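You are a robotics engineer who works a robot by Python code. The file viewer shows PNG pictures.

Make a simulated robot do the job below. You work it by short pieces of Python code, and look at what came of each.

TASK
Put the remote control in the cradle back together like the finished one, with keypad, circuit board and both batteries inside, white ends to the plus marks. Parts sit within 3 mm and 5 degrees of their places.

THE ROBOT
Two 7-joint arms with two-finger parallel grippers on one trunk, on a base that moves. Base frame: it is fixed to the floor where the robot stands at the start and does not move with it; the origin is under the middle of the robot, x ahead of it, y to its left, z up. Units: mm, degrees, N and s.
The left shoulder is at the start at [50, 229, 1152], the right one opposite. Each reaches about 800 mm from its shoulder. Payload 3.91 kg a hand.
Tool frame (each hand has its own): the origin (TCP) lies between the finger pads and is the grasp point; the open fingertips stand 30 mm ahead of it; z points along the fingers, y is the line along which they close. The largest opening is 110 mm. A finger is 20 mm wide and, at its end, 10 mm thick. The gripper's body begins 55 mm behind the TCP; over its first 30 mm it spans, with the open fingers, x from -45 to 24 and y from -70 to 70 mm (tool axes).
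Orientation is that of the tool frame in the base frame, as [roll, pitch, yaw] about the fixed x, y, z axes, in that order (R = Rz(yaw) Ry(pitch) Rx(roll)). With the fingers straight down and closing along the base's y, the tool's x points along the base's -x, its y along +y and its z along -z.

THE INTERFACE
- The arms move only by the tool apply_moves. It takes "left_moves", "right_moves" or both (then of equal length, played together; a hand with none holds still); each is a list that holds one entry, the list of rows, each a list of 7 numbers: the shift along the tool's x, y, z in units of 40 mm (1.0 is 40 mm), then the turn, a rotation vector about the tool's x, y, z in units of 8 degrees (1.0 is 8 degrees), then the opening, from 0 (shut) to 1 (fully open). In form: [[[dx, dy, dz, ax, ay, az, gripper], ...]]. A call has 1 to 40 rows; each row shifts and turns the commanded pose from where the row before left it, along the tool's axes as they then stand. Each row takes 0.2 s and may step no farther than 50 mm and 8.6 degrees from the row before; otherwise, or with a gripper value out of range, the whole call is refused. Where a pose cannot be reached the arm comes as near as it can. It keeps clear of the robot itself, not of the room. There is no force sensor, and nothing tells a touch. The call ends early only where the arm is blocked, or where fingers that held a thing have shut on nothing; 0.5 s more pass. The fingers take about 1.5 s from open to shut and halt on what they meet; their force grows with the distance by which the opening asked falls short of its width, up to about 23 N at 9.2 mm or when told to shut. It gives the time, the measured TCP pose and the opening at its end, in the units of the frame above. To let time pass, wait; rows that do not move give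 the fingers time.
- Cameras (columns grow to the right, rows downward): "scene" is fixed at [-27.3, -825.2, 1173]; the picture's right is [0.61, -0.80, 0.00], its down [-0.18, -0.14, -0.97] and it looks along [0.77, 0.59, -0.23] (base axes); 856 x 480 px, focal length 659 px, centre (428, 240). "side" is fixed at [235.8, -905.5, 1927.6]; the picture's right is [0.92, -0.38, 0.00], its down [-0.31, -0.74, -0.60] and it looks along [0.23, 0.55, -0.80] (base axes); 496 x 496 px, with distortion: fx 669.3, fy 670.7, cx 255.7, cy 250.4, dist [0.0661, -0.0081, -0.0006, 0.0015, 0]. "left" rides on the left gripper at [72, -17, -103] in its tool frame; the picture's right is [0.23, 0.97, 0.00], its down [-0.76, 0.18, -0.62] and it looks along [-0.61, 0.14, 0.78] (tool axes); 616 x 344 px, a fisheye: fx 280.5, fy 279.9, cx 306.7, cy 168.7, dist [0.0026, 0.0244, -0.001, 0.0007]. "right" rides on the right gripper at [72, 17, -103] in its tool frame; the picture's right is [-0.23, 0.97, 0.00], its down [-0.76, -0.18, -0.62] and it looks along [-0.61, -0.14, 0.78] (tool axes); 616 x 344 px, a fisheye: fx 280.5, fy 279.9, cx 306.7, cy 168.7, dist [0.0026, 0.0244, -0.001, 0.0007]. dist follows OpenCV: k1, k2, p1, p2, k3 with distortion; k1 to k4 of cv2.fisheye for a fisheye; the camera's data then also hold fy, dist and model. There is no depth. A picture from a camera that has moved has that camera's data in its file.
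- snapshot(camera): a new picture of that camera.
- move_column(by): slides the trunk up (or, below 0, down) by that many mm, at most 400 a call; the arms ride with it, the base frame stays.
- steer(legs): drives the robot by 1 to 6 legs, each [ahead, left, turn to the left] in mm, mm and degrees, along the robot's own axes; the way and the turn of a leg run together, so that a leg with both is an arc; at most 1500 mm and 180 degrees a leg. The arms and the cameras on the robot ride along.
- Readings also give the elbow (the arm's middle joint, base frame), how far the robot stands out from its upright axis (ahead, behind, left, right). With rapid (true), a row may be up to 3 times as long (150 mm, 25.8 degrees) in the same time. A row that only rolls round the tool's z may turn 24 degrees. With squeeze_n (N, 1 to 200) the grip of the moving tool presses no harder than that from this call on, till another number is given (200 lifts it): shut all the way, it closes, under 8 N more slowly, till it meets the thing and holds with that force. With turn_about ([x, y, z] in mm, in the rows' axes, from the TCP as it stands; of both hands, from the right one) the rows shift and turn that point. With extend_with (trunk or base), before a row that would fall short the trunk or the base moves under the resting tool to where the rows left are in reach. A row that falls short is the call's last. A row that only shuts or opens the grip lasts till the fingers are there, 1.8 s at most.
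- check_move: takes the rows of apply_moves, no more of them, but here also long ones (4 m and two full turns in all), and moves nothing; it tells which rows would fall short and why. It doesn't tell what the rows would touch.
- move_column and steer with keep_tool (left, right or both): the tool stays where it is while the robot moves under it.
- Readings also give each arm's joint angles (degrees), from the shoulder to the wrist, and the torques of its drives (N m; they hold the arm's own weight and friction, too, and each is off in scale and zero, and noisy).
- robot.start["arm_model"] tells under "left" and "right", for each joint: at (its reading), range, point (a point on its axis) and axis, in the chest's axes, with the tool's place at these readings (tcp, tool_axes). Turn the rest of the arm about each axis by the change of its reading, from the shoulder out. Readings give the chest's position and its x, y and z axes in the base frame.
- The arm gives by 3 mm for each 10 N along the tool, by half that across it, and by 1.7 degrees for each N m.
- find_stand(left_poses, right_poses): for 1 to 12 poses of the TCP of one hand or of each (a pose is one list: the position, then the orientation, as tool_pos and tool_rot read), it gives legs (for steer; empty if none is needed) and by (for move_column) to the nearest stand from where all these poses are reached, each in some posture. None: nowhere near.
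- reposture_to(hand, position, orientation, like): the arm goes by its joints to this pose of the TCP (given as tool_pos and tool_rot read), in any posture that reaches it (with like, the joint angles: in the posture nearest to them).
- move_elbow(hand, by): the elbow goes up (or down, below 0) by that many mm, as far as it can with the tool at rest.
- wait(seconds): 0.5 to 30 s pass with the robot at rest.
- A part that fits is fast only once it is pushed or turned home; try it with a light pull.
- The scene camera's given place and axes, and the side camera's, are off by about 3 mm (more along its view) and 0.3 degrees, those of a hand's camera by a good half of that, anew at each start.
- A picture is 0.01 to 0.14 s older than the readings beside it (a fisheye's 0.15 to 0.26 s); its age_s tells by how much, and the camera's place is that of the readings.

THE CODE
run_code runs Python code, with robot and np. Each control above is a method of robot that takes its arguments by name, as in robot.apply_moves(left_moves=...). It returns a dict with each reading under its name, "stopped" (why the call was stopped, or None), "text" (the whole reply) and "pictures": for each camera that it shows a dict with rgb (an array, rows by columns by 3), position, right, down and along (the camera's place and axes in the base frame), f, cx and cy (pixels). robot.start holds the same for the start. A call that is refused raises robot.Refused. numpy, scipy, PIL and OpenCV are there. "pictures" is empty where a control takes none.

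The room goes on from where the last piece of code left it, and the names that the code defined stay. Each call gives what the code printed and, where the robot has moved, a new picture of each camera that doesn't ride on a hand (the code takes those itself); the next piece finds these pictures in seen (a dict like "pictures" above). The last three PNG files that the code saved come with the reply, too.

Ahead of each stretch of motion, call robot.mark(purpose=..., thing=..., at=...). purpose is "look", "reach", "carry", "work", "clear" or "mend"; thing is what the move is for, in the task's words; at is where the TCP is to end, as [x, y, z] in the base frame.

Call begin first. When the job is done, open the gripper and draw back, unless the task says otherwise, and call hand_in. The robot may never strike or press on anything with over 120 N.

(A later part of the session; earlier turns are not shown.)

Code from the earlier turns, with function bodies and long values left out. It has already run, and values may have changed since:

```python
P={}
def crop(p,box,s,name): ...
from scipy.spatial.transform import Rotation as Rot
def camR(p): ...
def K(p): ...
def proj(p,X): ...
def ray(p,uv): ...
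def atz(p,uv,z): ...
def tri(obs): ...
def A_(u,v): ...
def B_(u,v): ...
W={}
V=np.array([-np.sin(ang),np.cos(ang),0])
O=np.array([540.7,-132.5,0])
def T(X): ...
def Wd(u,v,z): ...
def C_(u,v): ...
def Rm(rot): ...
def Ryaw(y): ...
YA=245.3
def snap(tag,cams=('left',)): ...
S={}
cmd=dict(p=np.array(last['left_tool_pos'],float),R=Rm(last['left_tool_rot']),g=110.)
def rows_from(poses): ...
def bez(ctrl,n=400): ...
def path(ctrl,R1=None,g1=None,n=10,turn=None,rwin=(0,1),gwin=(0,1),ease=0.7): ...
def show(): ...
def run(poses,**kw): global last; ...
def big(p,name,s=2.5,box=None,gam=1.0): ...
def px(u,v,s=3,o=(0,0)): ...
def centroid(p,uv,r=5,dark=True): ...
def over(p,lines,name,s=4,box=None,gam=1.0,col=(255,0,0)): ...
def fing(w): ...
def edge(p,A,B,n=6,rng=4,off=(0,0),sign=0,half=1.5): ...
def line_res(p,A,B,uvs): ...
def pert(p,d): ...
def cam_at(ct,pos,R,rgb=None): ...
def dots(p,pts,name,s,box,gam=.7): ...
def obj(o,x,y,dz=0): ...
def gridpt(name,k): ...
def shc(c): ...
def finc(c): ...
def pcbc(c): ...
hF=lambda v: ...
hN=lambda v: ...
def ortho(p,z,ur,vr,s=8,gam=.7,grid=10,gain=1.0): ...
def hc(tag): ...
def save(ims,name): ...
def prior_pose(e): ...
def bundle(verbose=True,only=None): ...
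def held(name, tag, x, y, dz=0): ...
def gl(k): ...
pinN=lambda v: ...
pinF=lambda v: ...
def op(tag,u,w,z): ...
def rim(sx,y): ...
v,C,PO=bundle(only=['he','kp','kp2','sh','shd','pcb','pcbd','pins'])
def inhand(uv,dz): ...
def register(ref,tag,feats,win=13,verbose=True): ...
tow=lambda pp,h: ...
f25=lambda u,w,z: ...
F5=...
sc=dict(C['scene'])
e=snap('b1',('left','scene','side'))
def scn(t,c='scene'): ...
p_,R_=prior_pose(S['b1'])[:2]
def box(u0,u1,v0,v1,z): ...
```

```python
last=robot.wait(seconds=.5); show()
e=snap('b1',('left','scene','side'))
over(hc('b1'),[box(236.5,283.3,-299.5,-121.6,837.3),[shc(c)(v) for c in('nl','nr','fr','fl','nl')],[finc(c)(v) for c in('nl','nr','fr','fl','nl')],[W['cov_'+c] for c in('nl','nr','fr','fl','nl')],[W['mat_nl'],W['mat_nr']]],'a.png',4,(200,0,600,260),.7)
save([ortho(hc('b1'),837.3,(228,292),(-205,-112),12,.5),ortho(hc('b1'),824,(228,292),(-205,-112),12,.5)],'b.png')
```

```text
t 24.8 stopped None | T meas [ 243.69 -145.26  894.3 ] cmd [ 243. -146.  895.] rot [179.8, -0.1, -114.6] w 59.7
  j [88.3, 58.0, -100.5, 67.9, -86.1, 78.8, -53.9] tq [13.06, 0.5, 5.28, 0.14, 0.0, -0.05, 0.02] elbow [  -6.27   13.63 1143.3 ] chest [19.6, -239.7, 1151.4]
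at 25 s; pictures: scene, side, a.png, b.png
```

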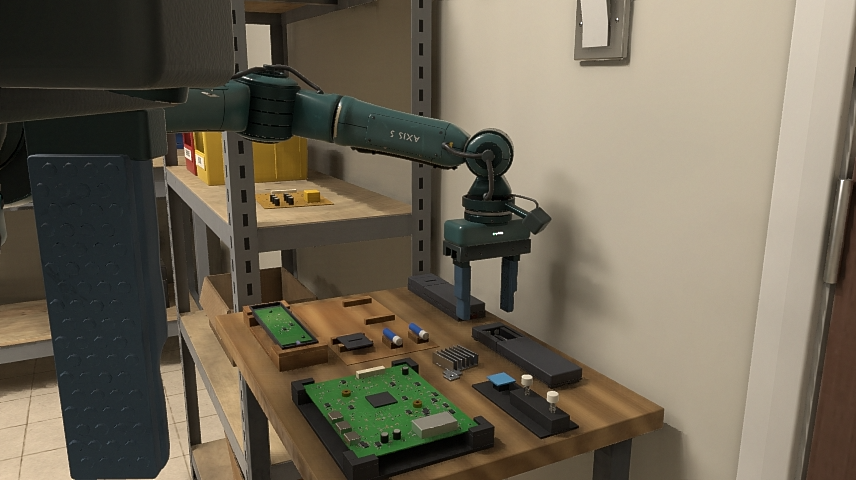

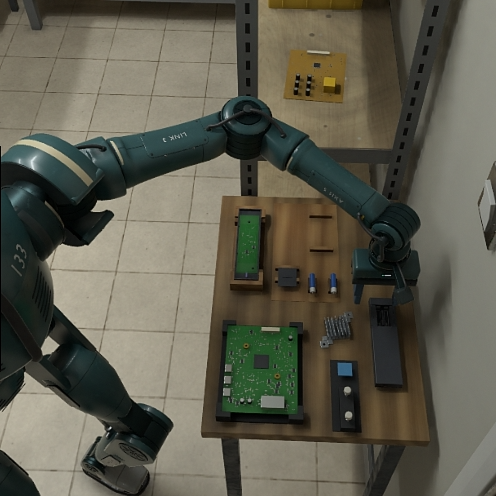

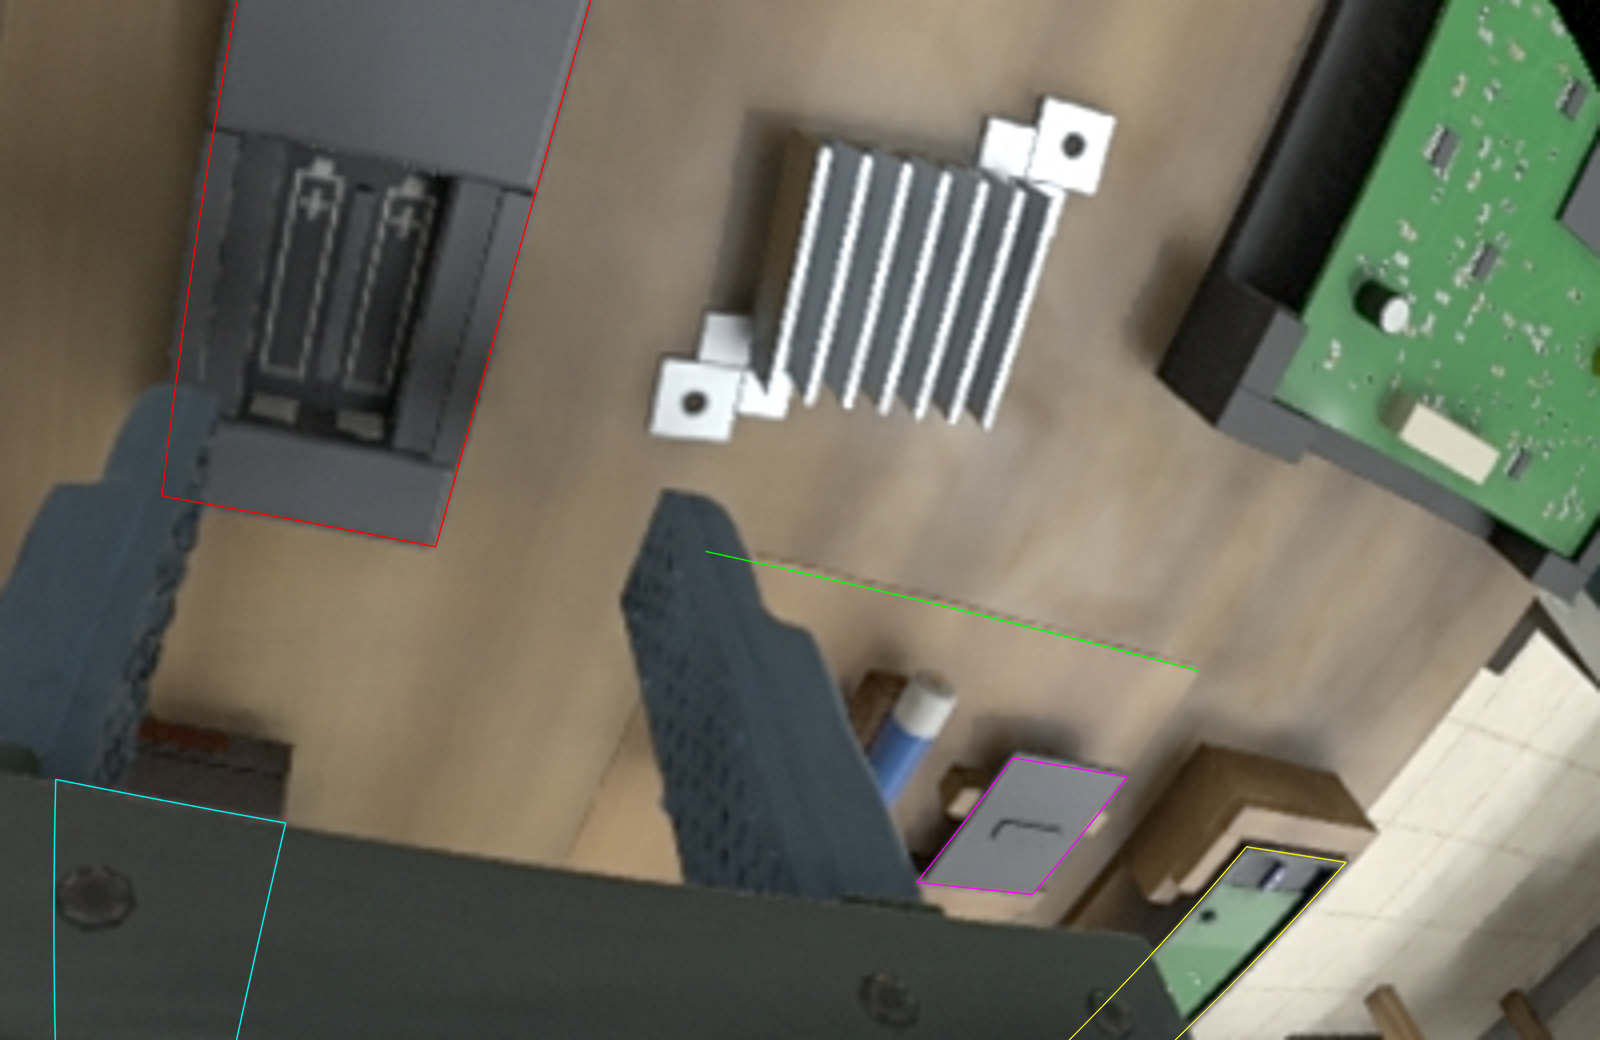

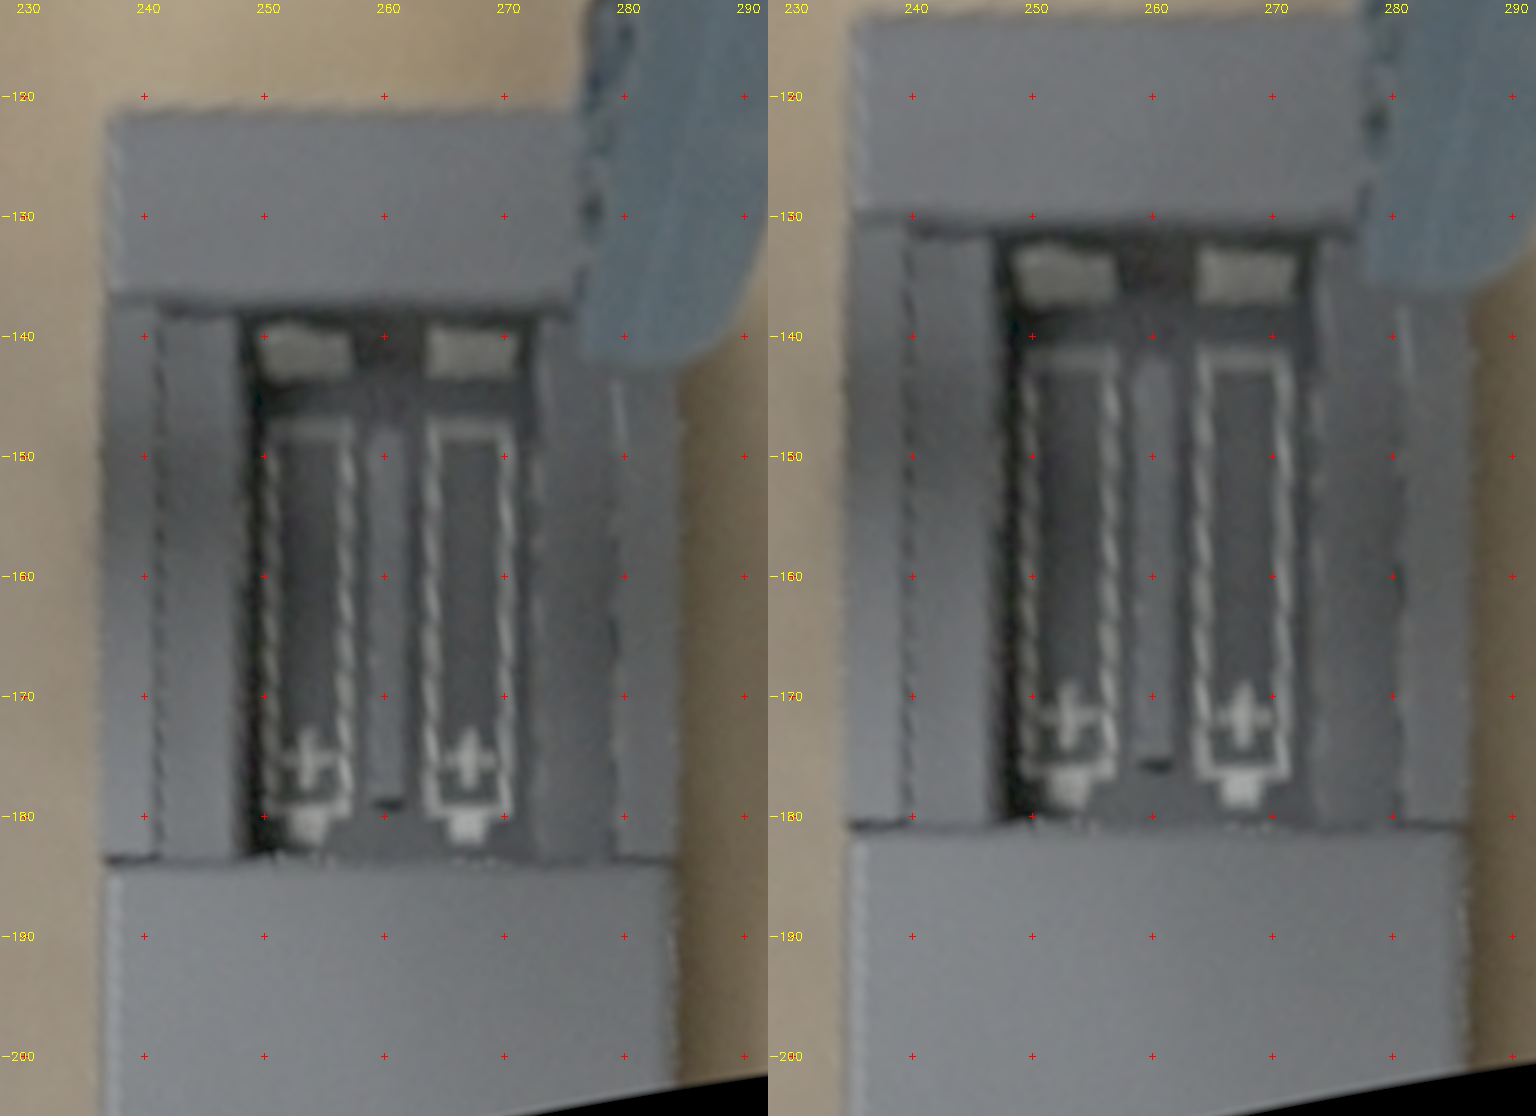

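```python
def still(ps,n=1): return ps+[ps[-1]]*n
def grip(ps,g): return ps+[(ps[-1][0],ps[-1][1],g)]
robot.mark(purpose='reach',thing='back shell of the remote control',at=list(Wd(259.9,-210.7,857)))
ps=path([Wd(260,-195,895),Wd(259.9,-210.7,892),Wd(259.9,-210.7,857)],Ryaw(YA-.35),60,n=7)
run(grip(still(ps),0),squeeze_n=20)
e=snap('b2',('left','scene','side')); big(e['left'],'a.png',3,(0,0,616,260),.7); big(e['scene'],'b.png',8,(450,290,600,400),.7)
save([ortho(hc('b2'),837.3,(228,292),(-280,-140),8,.5)],'c.png')
```

```text
t 27.3 stopped None | T meas [ 259.5  -210.97  856.4 ] cmd [ 259.9 -210.7  857. ] rot [179.7, -0.1, -115.0] w 47.1
  j [83.3, 45.4, -99.7, 56.5, -85.7, 75.4, -52.9] tq [14.29, 0.89, 4.58, 0.19, -0.04, -0.09, 0.02] elbow [  18.66  -49.42 1121.1 ] chest [19.6, -239.7, 1151.4]
at 27 s; pictures: scene, side, a.png, b.png, c.png
```

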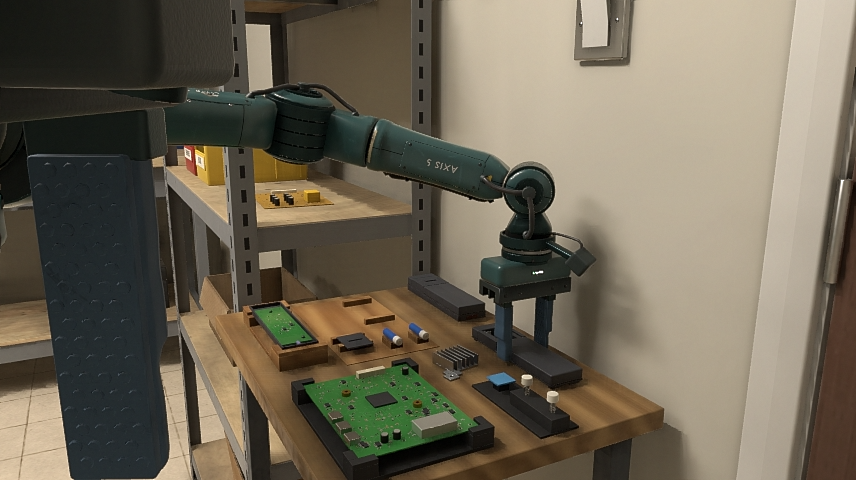

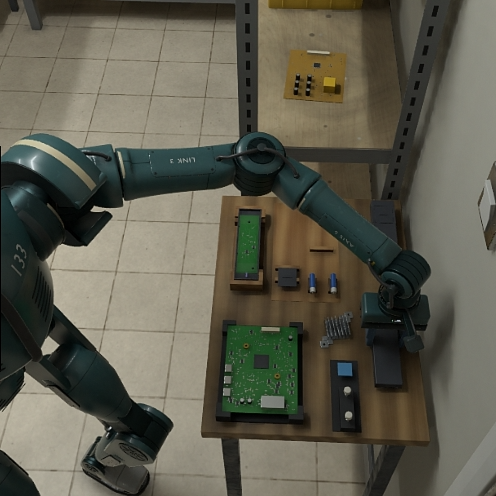

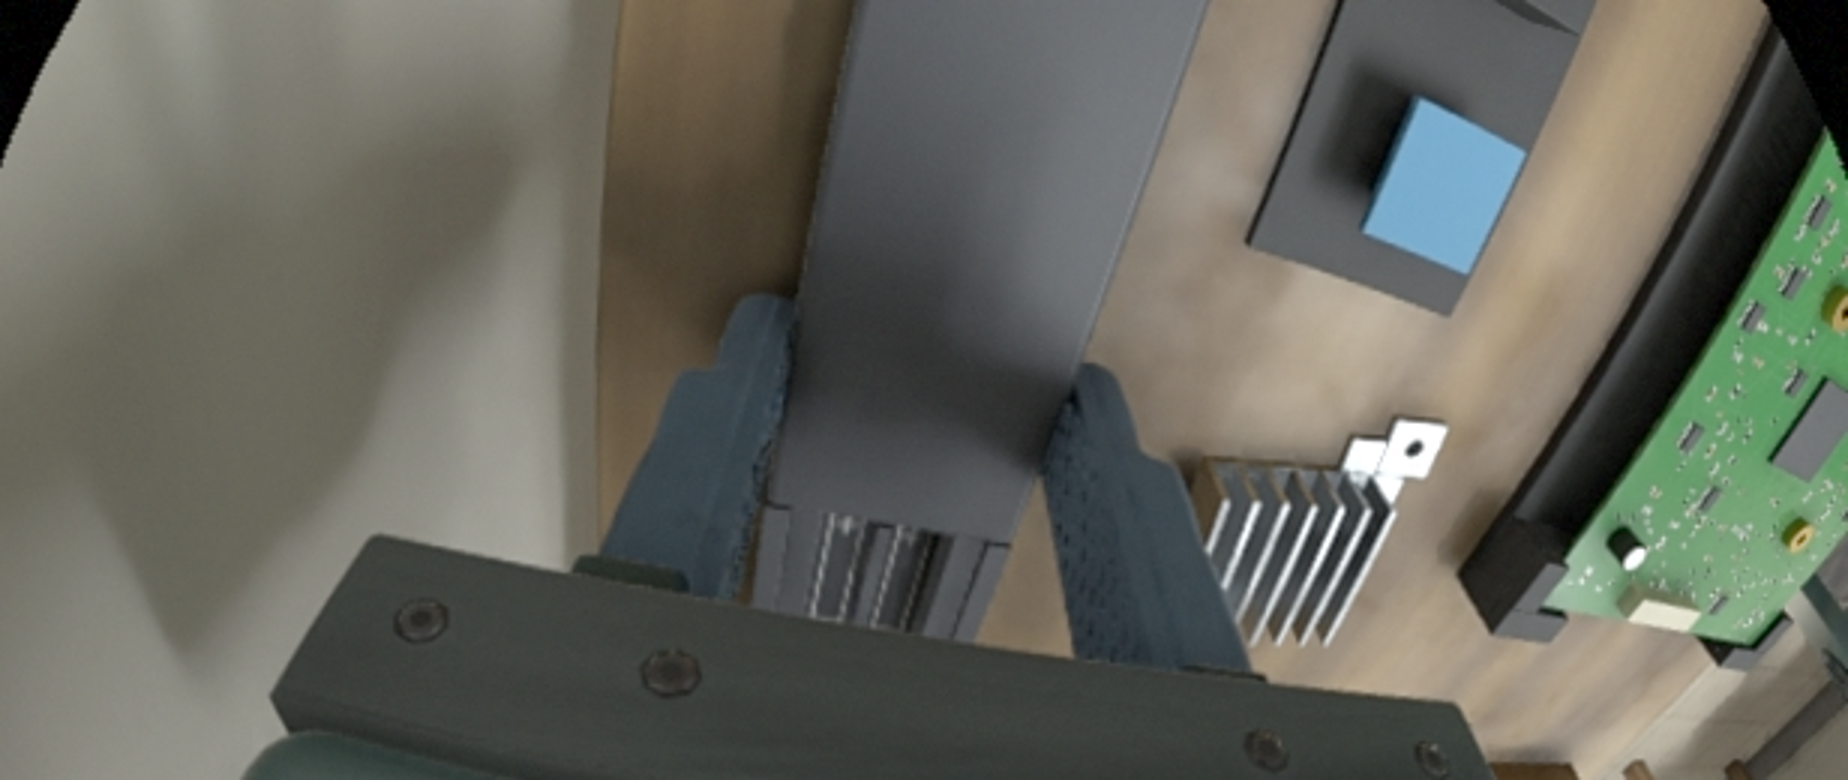

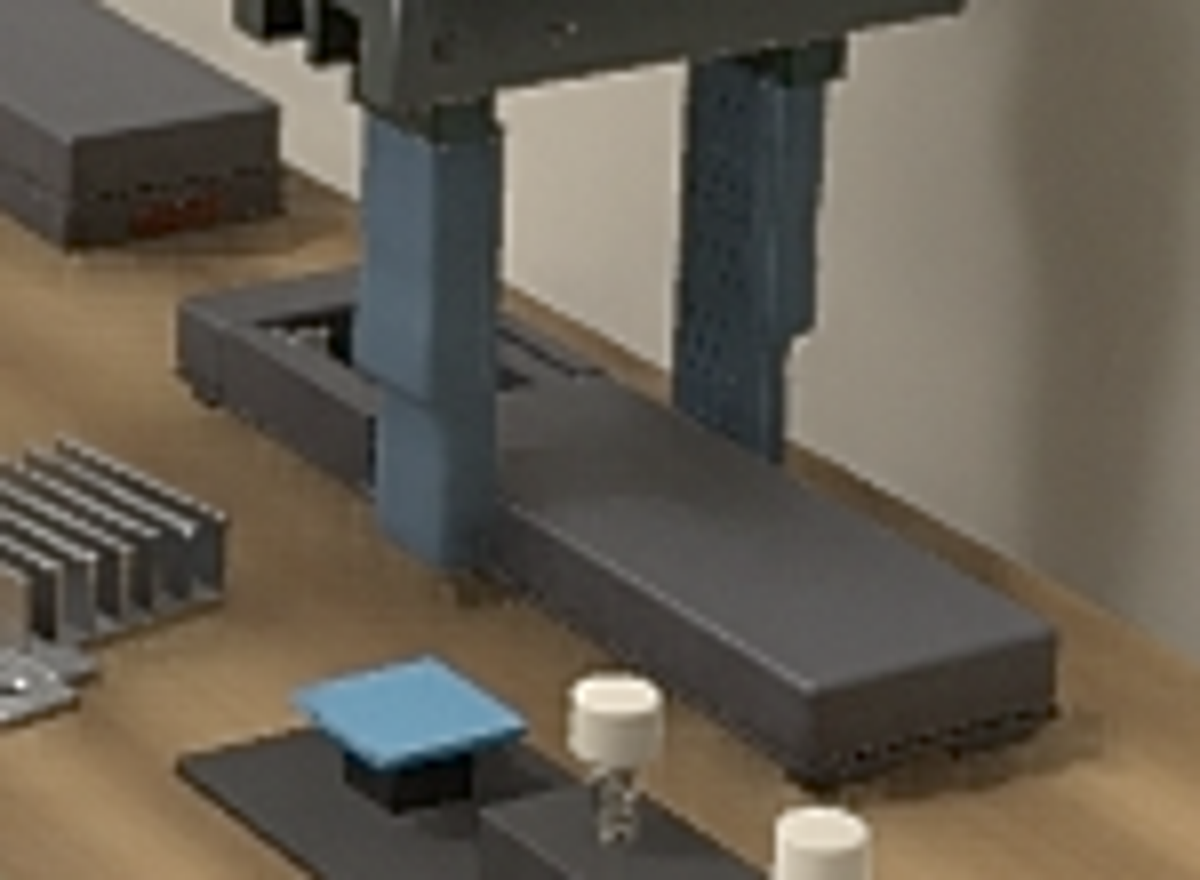

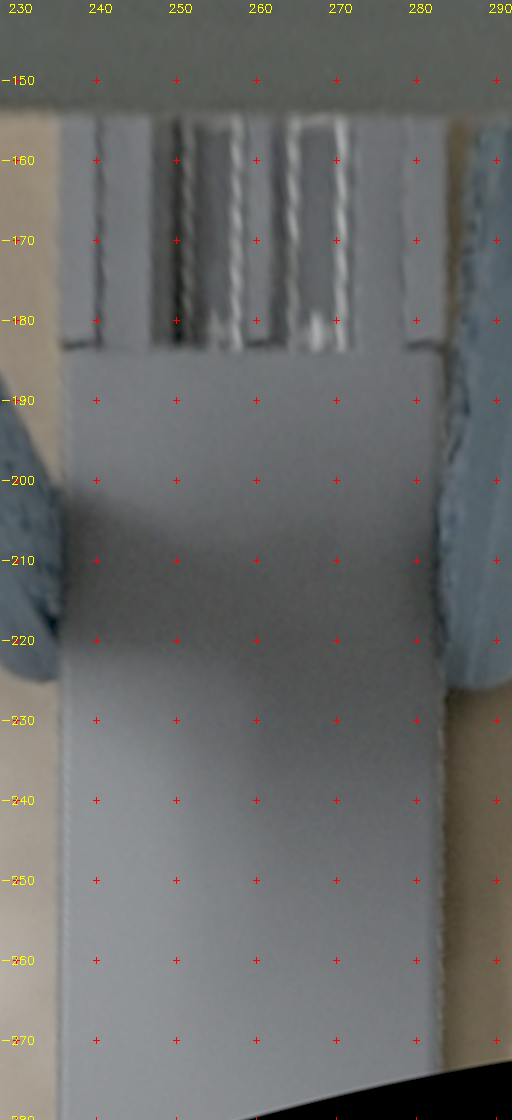

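```python
robot.mark(purpose='carry',thing='back shell of the remote control',at=list(Wd(-1.9,-4.8,882.5)))
ps=path([Wd(259.9,-210.7,935),Wd(200,-160,930),Wd(-1.9,-4.8,945),Wd(-1.9,-4.8,889)],Ryaw(YA),0,n=15)
run(still(ps,2))
e=snap('b3',('left','scene','side')); big(e['left'],'a.png',3,(0,0,616,260),.7); big(e['scene'],'b.png',12,(240,280,340,370),.7); big(e['side'],'c.png',12,(220,195,280,300),.6)
pp=register('k5','b3',F5,win=11)
print('p3'); register('k5','p3',F5,win=11)
```

```text
t 30.8 stopped None | T meas [ -0.89  -5.47 889.1 ] cmd [ -1.9  -4.8 889. ] rot [-180.0, -0.1, -114.7] w 47.1
  j [89.4, 111.3, -104.8, 125.5, -98.9, 77.3, -48.2] tq [1.55, 0.17, 5.0, 1.35, -0.05, -0.07, 0.06] elbow [-234.57  175.43 1147.5 ] chest [19.3, -240.0, 1151.7]
res [[-0.28, -0.24], [-0.24, 0.4], [-0.0, 0.22], [0.51, -0.02], [-1.07, -0.14], [-0.89, 0.13], [0.21, -0.2], [1.42, -1.12], [-0.85, -0.69], [1.26, -0.89], [-0.15, 0.32], [0.18, 0.06], [0.12, 0.03], [1.09, -7.5], [3.3, 2.88], [-0.07, -0.0], [-0.02, -0.0], [-0.0, 0.1], [-0.01, -0.03], [0.02, -0.06], [0.2, -0.02], [-0.02, 0.06], [-0.08, -0.01], [-0.06, 0.03]]
pose [ -0.57  -5.19 889.67] minus cmd [ 1.33 -0.39  0.67] [-0.04  0.06  0.16]
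p3
res [[-0.14, 0.41], [-0.14, -0.07], [0.03, -0.09], [0.24, -0.07], [0.18, 0.37], [0.36, -0.12], [-0.06, -0.58], [1.48, -1.31], [-0.58, -0.03], [0.32, 0.34], [-0.07, -0.22], [-0.02, 0.06], [-0.16, -0.04], [-0.14, 0.52], [-0.18, -0.01], [0.15, 0.34], [0.02, -0.06], [0.02, -0.01], [0.07, 0.05], [0.06, 0.0], [-0.03, 0.01], [0.06, -0.02], [0.11, -0.0], [-0.32, -0.01], [-0.01, -0.02]]
pose [ -2.41  -7.54 878.68] minus cmd [0.02 0.21 0.38] [0.03 0.2  0.32]
at 31 s; pictures: scene, side, a.png, b.png, c.png
```

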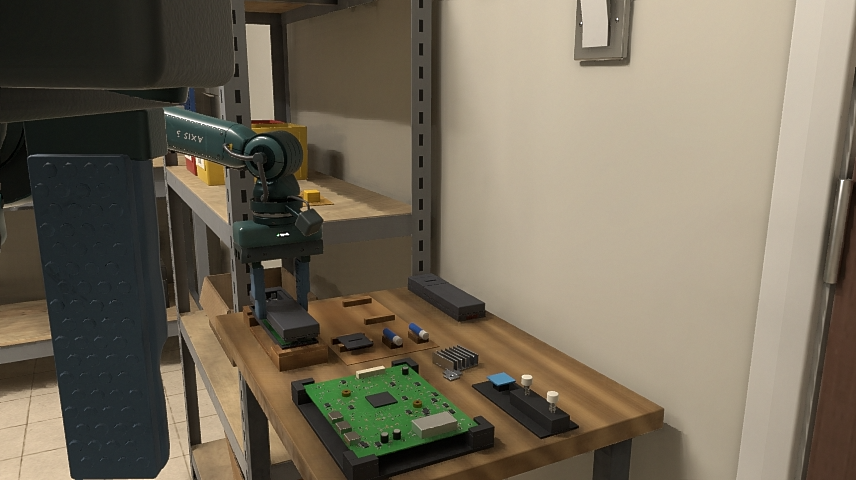

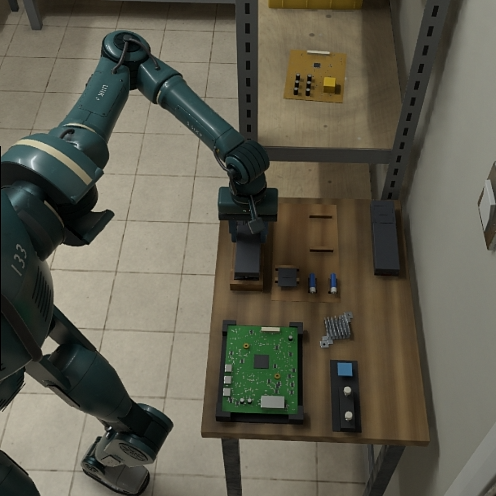

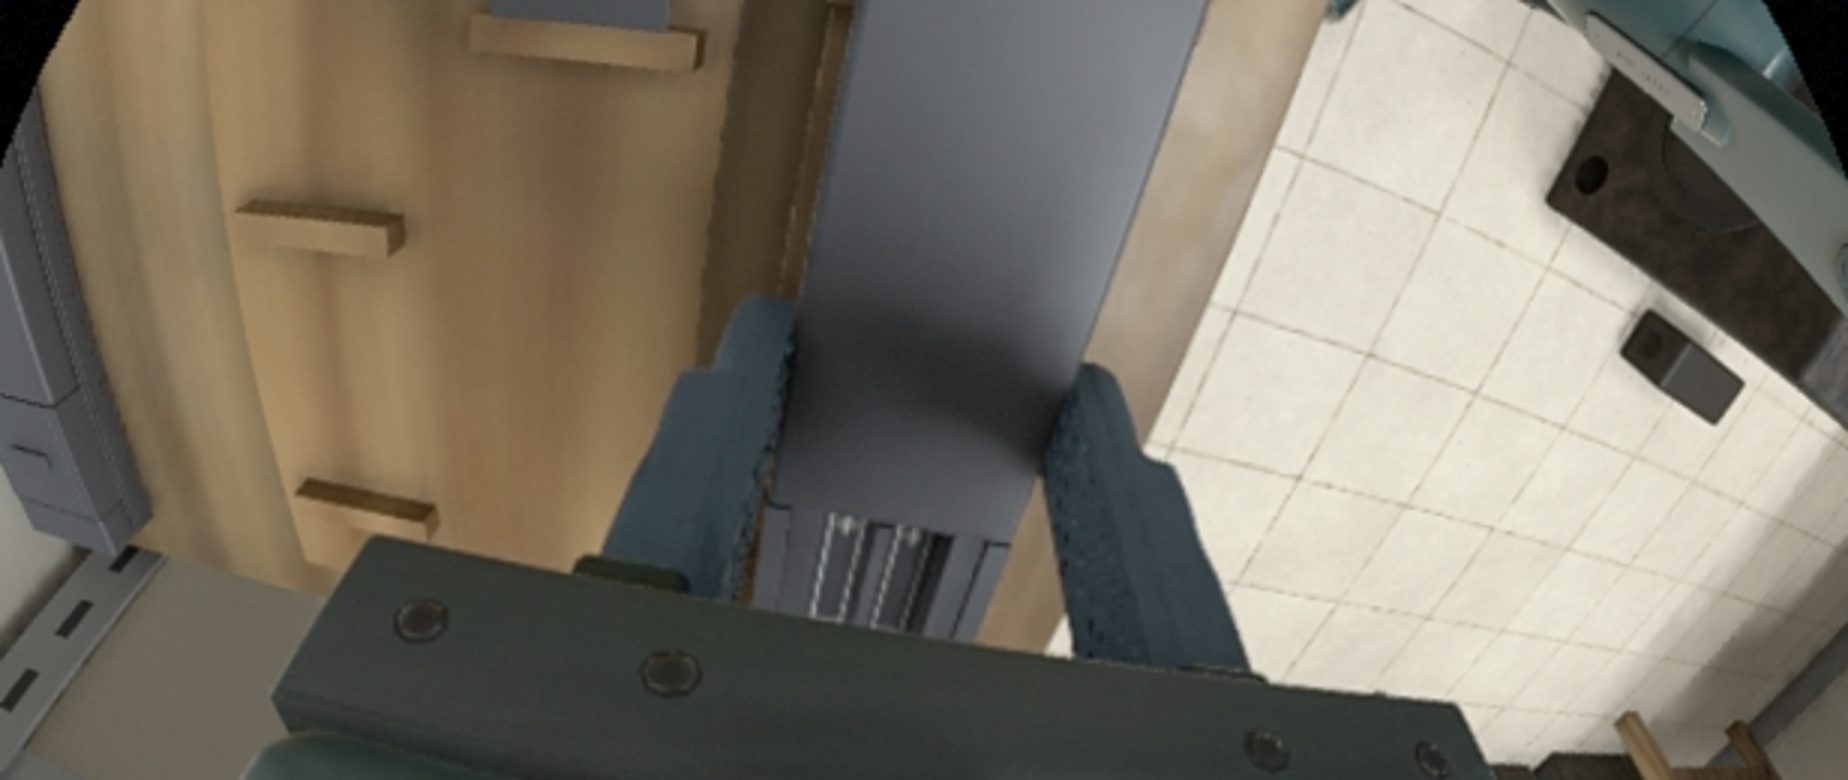

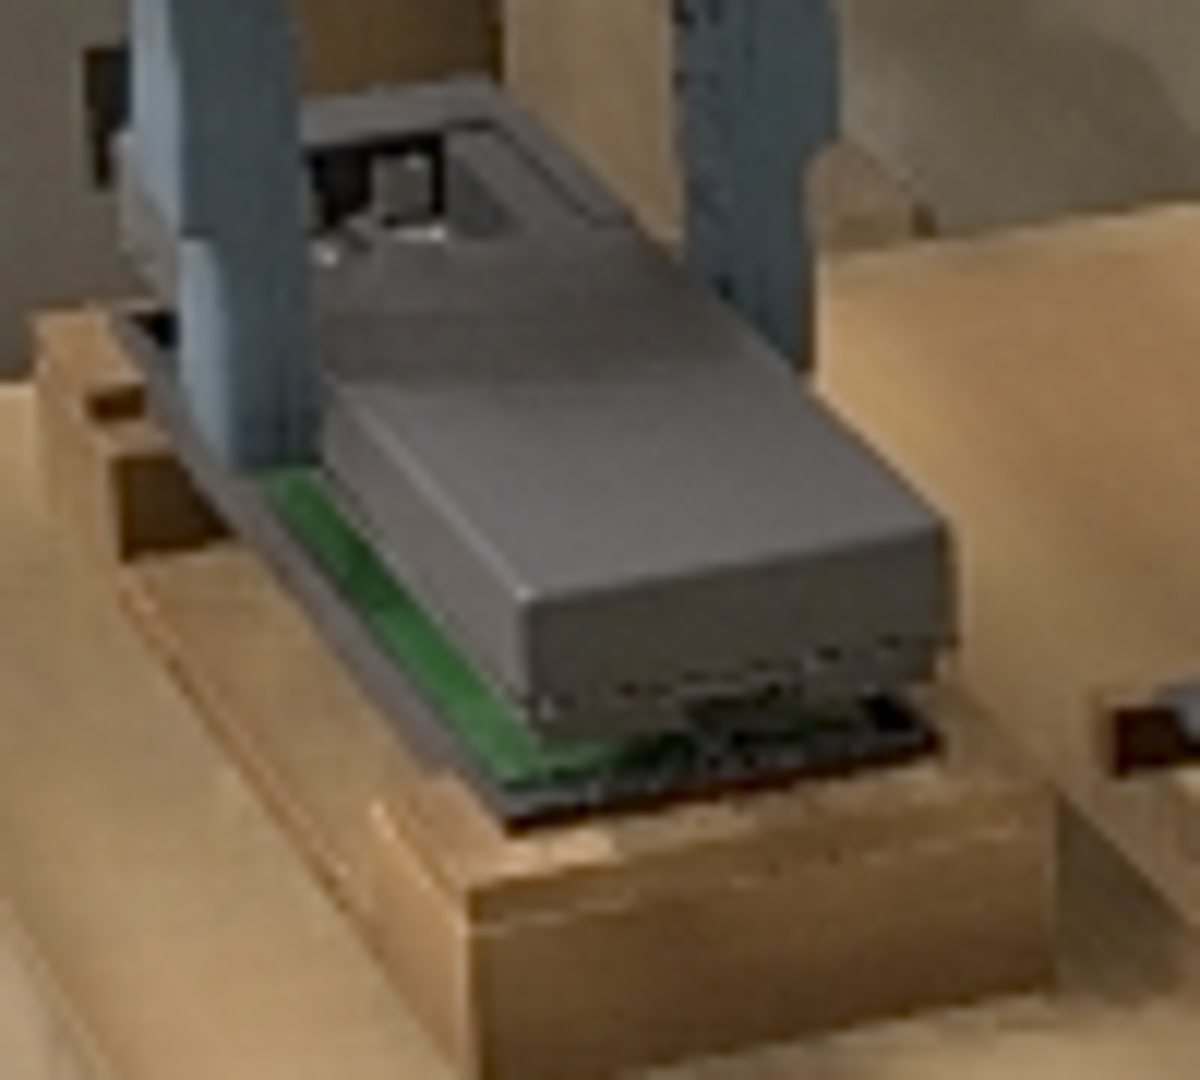

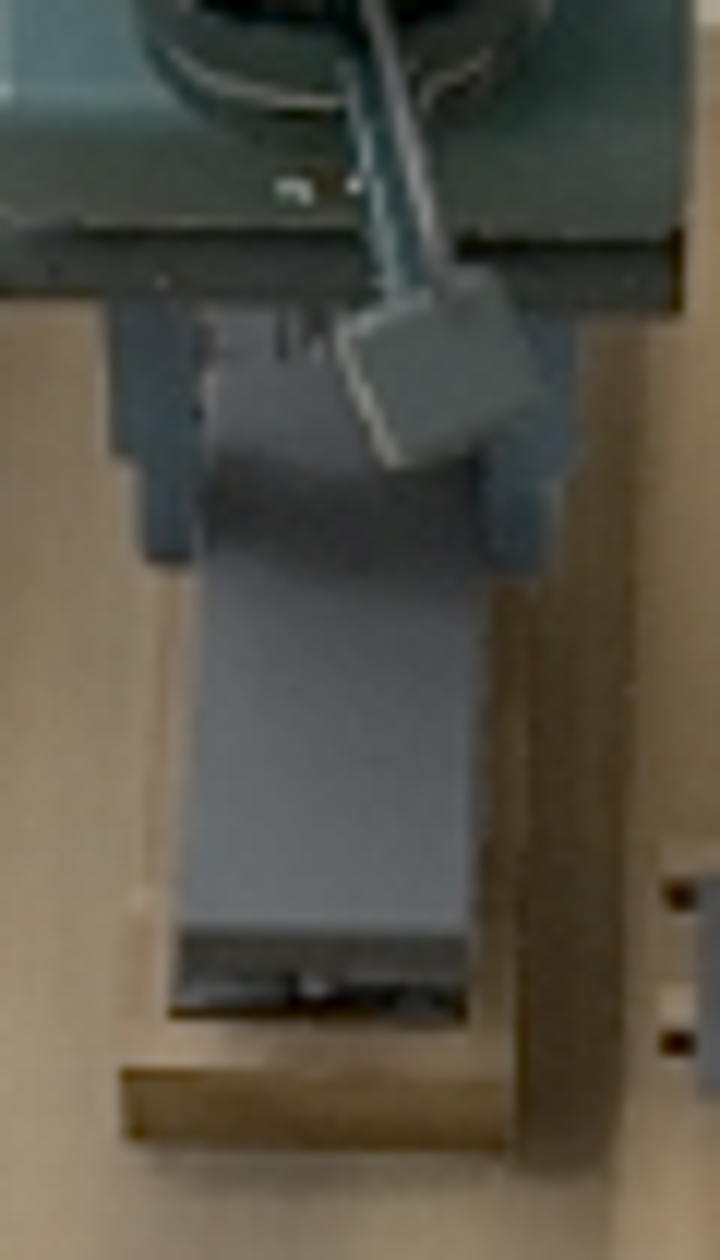

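```python
sc=scn('b3'); sd_=scn('b3','side')
def atv(p,uv,vv):
    d=ray(p,uv); t=(vv-(p['position']-O)@V)/(d@V); return T(p['position']+d*t)
def vedge(p,u,vv,z0,z1,n=3,rng=2.5,half=.5,sign=0): return np.array([atv(p,q,vv)[0] for q in edge(p,Wd(u,vv,z0),Wd(u,vv,z1),n,rng,half=half,sign=sign)])
print('back near right',vedge(sc,23,-94,857,868,4)); print('front near right',vedge(scn('b1'),22,-94,845,847,2,half=.2),vedge(sc,22,-94,845,847,2,half=.2))
print('back near left',vedge(sc,-24,-94,857,866,4)); print('front near left',vedge(scn('b1'),-25.5,-94,845,847,2,half=.2))
print('back far left',vedge(sc,-24,85,857,868,4,1.5)); print('front far left',vedge(scn('b1'),-25.5,85,845,847,2,half=.2))
def ledge(p,u,z,v0,v1,n=4,rng=2): return np.array([T(atz(p,q,z))[0] for q in edge(p,Wd(u,v0,z),Wd(u,v1,z),n,rng)])
def tedge(p,vv,z,u0,u1,n=4,rng=2,sign=0): return np.array([T(atz(p,q,z))[1] for q in edge(p,Wd(u0,vv,z),Wd(u1,vv,z),n,rng,sign=sign)])
print('side back L,R',ledge(sd_,-24,870,-90,-30),ledge(sd_,23,855,-90,-30))
print('side front L,R',ledge(scn('b1','side'),-25.5,847,-90,-30),ledge(scn('b1','side'),22,843,-90,-30))
print('side front far L,R',ledge(scn('b1','side'),-25.5,847,20,80),ledge(scn('b1','side'),22,843,20,80))
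print('side near end top',tedge(sd_,-94,870,-18,18),'front near end',tedge(scn('b1','side'),-94,844.5,-18,18))
print('p3 L,R',ledge(hc('p3'),-25.5,847.5,-60,-20,rng=1.5),ledge(hc('p3'),-25.5,847.5,20,45,rng=1.5),ledge(hc('p3'),22,847.5,-60,-20))
print('b3 L,R',ledge(hc('b3'),-24.5,870,-60,-20),ledge(hc('b3'),-24.5,870,20,45),ledge(hc('b3'),23,870,-60,-20),'bay near',tedge(hc('b3'),22,870,-10,10))
over(sc,[box(-24.4,23.2,-94.6,84.4,870),box(-24.4,23.2,-94.6,84.4,855),box(-25.6,22,-94.1,84.9,847.5)],'a.png',12,(240,280,340,370),.6)
```

```text
back near right [23.53 23.53 23.53 23.53]
front near right [21.47 21.47] [21.47 21.47]
back near left [-23.62 -23.62 -23.49 -23.75]
front near left [-26.64 -27.02]
back far left [-24.15 -24.15 -24.15 -24.  ]
front far left [-26.23 -26.09]
side back L,R [-24.39 -24.   -24.   -23.21] [24.17 23.   22.21 22.8 ]
side front L,R [-25.5 -25.7 -25.9 -25.5] [22.59 21.01 21.6  21.4 ]
side front far L,R [-25.91 -27.16 -21.95 -25.5 ] [21.79 21.79 17.82 22.21]
side near end top [-94.23 -94.   -94.23 -94.  ] front near end [-95.41 -95.41 -95.88 -95.88]
p3 L,R [-24.78 -24.76 -24.74 -24.72] [-24.59 -24.57 -24.55 -24.53] [21.62 21.71 21.7  21.59]
b3 L,R [-24.4  -24.5  -24.5  -24.55] [-24.62 -24.95 -25.02 -25.03] [22.18 22.11 23.87 23.76] bay near [22.15 22.22 22.51 22.73]
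at 31 s; pictures: a.png
```

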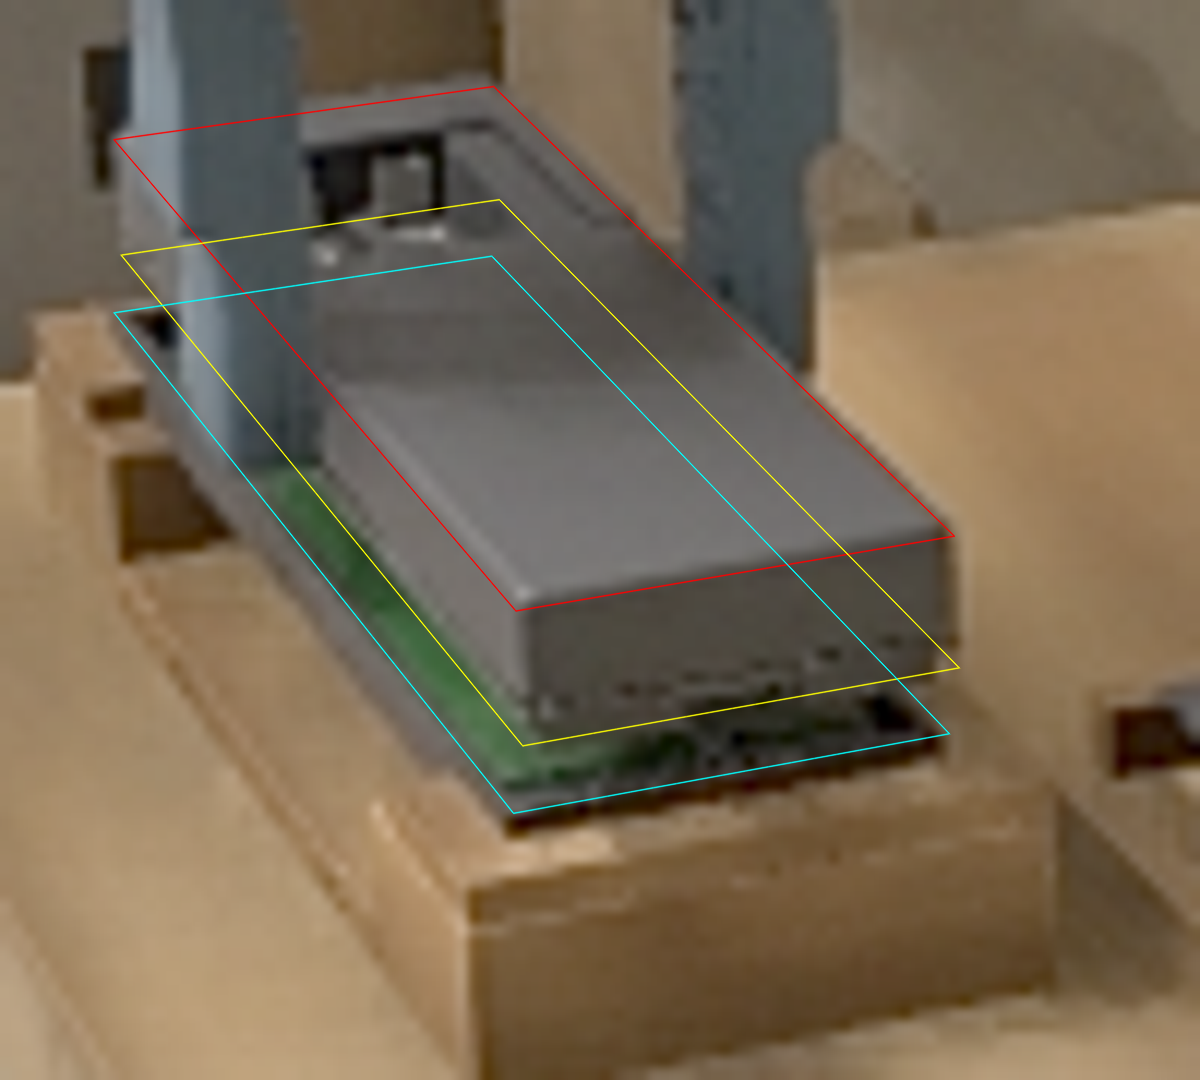

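```python
t_=T(cmd['p'])+[-1.45,.1,0]
robot.mark(purpose='carry',thing='back shell of the remote control',at=list(Wd(t_[0],t_[1],879)))
ps=path([Wd(t_[0],t_[1],888.5),Wd(t_[0],t_[1],888),Wd(t_[0],t_[1],879)],Ryaw(YA-.3),0,n=6,rwin=(0,.3))
run(still(ps,1))
e=snap('b4',('left','scene','side')); big(e['left'],'a.png',3,(0,0,616,260),.7); big(e['scene'],'b.png',12,(240,280,340,370),.7)
pp=register('k5','b4',F5,win=11)
```

```text
t 32.3 stopped None | T meas [ -2.63  -5.28 882.5 ] cmd [ -3.35  -4.7  879.  ] rot [-179.9, -0.5, -115.1] w 47.1
  j [88.7, 111.3, -105.9, 125.3, -99.4, 75.3, -48.7] tq [-0.65, -0.63, 2.93, 1.39, 0.02, 0.13, 0.07] elbow [-232.66  173.67 1148.2 ] chest [18.9, -240.1, 1151.8]
res [[-0.1, 0.98], [-0.16, 0.02], [-0.05, -0.21], [0.19, 0.08], [-0.03, 0.82], [0.08, 0.09], [-0.03, -0.26], [1.26, -1.09], [-0.43, -0.28], [0.31, -0.25], [-0.09, 0.23], [-0.02, 0.15], [0.03, 0.11], [0.47, -6.45], [-0.78, -1.12], [0.04, -0.02], [0.06, 0.02], [0.08, 0.07], [0.1, 0.04], [-0.17, -0.05], [0.05, -0.07], [0.01, 0.03], [-0.31, 0.07], [0.0, 0.01]]
pose [ -2.5   -5.81 882.35] minus cmd [ 0.85 -1.11  3.35] [-0.51  0.19 -0.1 ]
at 32 s; pictures: scene, side, a.png, b.png
```

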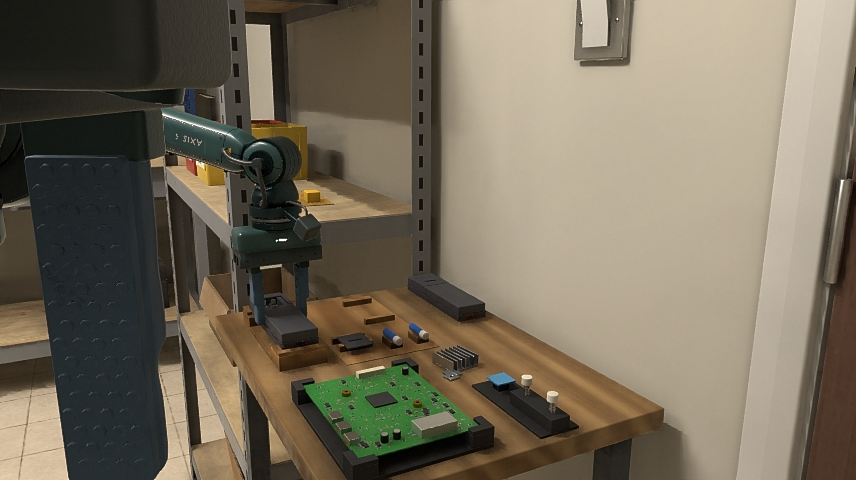

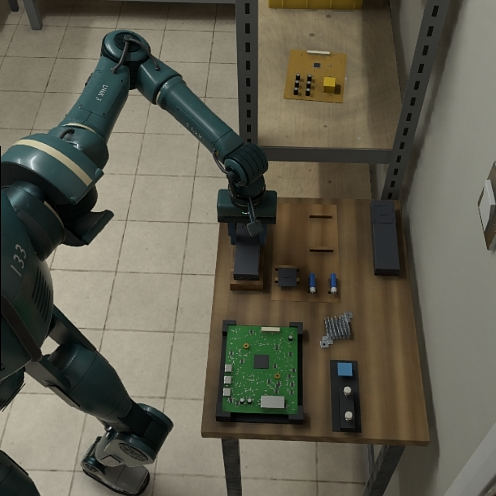

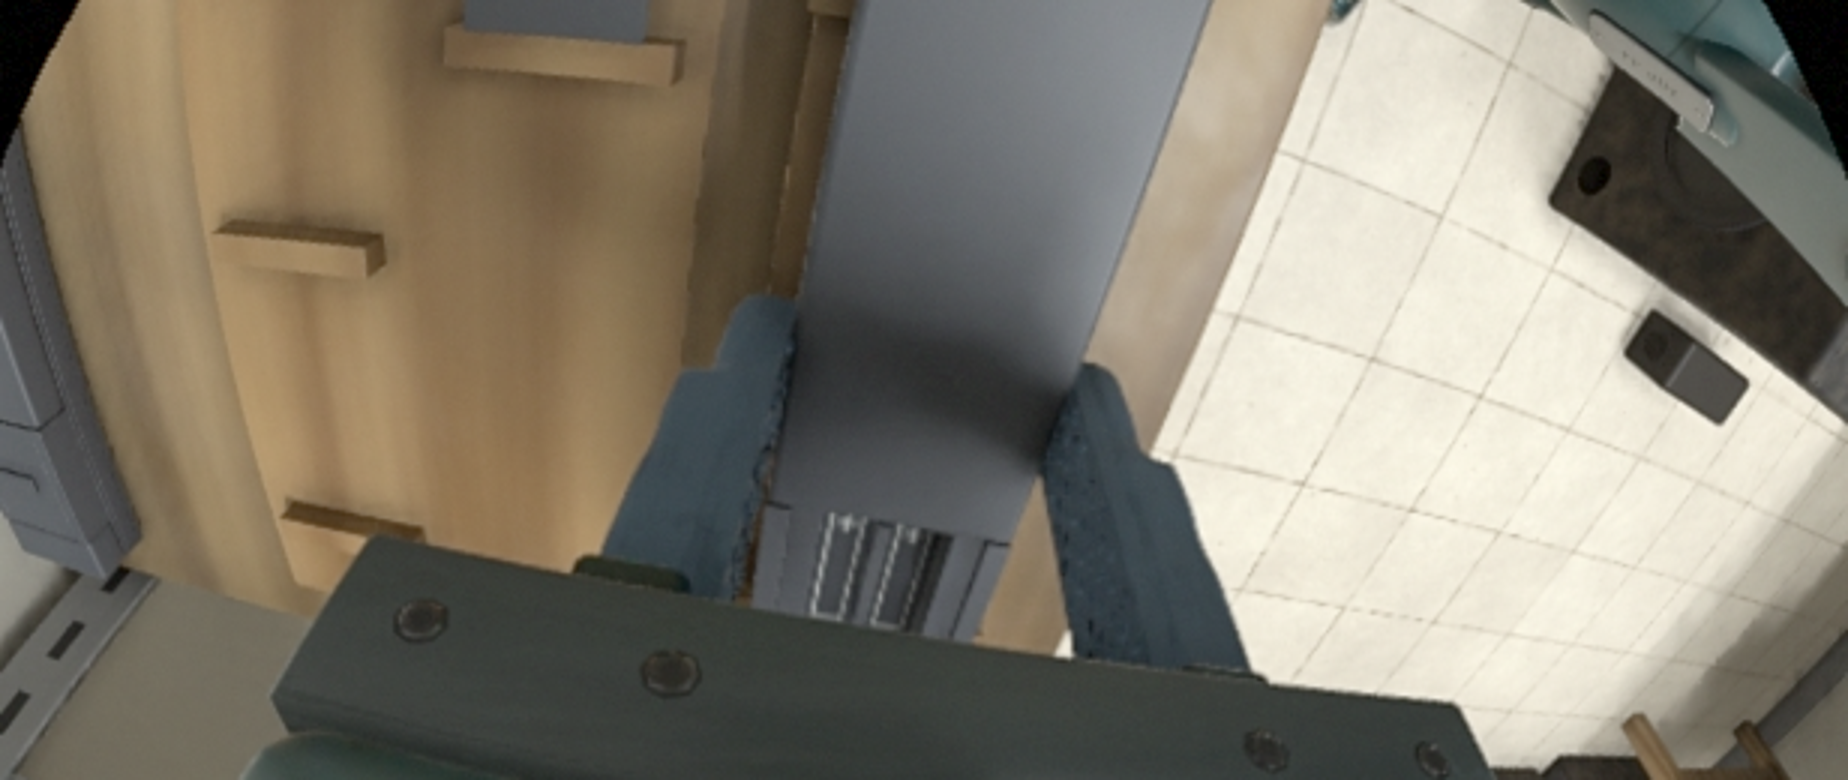

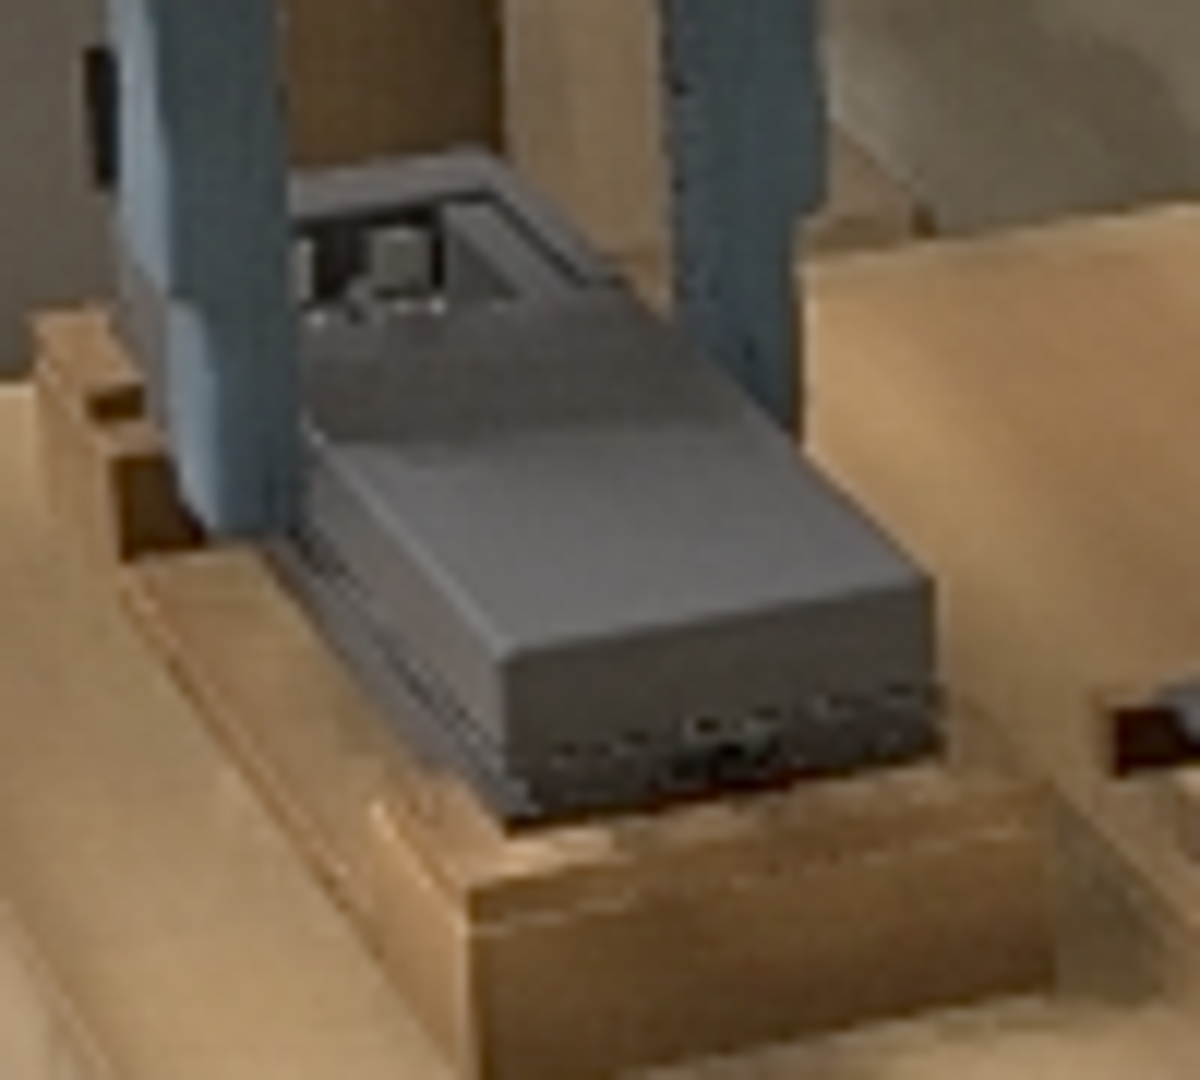

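```python
sc=scn('b4'); sd_=scn('b4','side')
print('back near right',vedge(sc,21.5,-94,852,862,4),'left',vedge(sc,-26,-94,852,862,4),'far left',vedge(sc,-26,85,850,858,3,1.5))
for z in (864,865):
    print(z,'side near end top',tedge(sd_,-95,z,-18,18),'scene',tedge(sc,-95,z,-18,18,rng=1.2))
for z in (861,862): print(z,'far end scene',tedge(sc,84,z,2,18,rng=1.5))
print('side back L,R',ledge(sd_,-26,864,-90,-30),ledge(sd_,21.5,850,-90,-30))
for z in (862.5,863.5): print(z,'bay near',tedge(hc('b4'),22,z,-10,10))
big(sd_,'a.png',16,(225,250,275,298),.5); big(scn('b1','side'),'b.png',12,(220,195,280,300),.6)
save([ortho(hc('k1'),847,(-40,35),(-108,-50),10),ortho(hc('b1'),847,(-40,35),(-108,-50),10)],'c.png')
```

```text
back near right [21.1  20.83 20.97 20.97] left [-26.13 -26.   -26.13 -26.13] far left [-24.83 -23.95 -23.95]
864 side near end top [-94.06 -94.06 -94.06 -94.77] scene [-90.94 -90.92 -90.9  -90.88]
865 side near end top [-94.77 -94.53 -94.77 -95.47] scene [-92.97 -92.96 -92.61 -92.94]
861 far end scene [87.87 87.88 87.88 87.89]
862 far end scene [84.48 84.97 84.97 84.49]
side back L,R [-26.39 -26.39 -29.95 -25.4 ] [22.09 21.89 21.7  22.7 ]
862.5 bay near [22.3  21.12 22.73 21.93]
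863.5 bay near [23.48 20.61 21.85 21.13]
at 32 s; pictures: a.png, b.png, c.png
```

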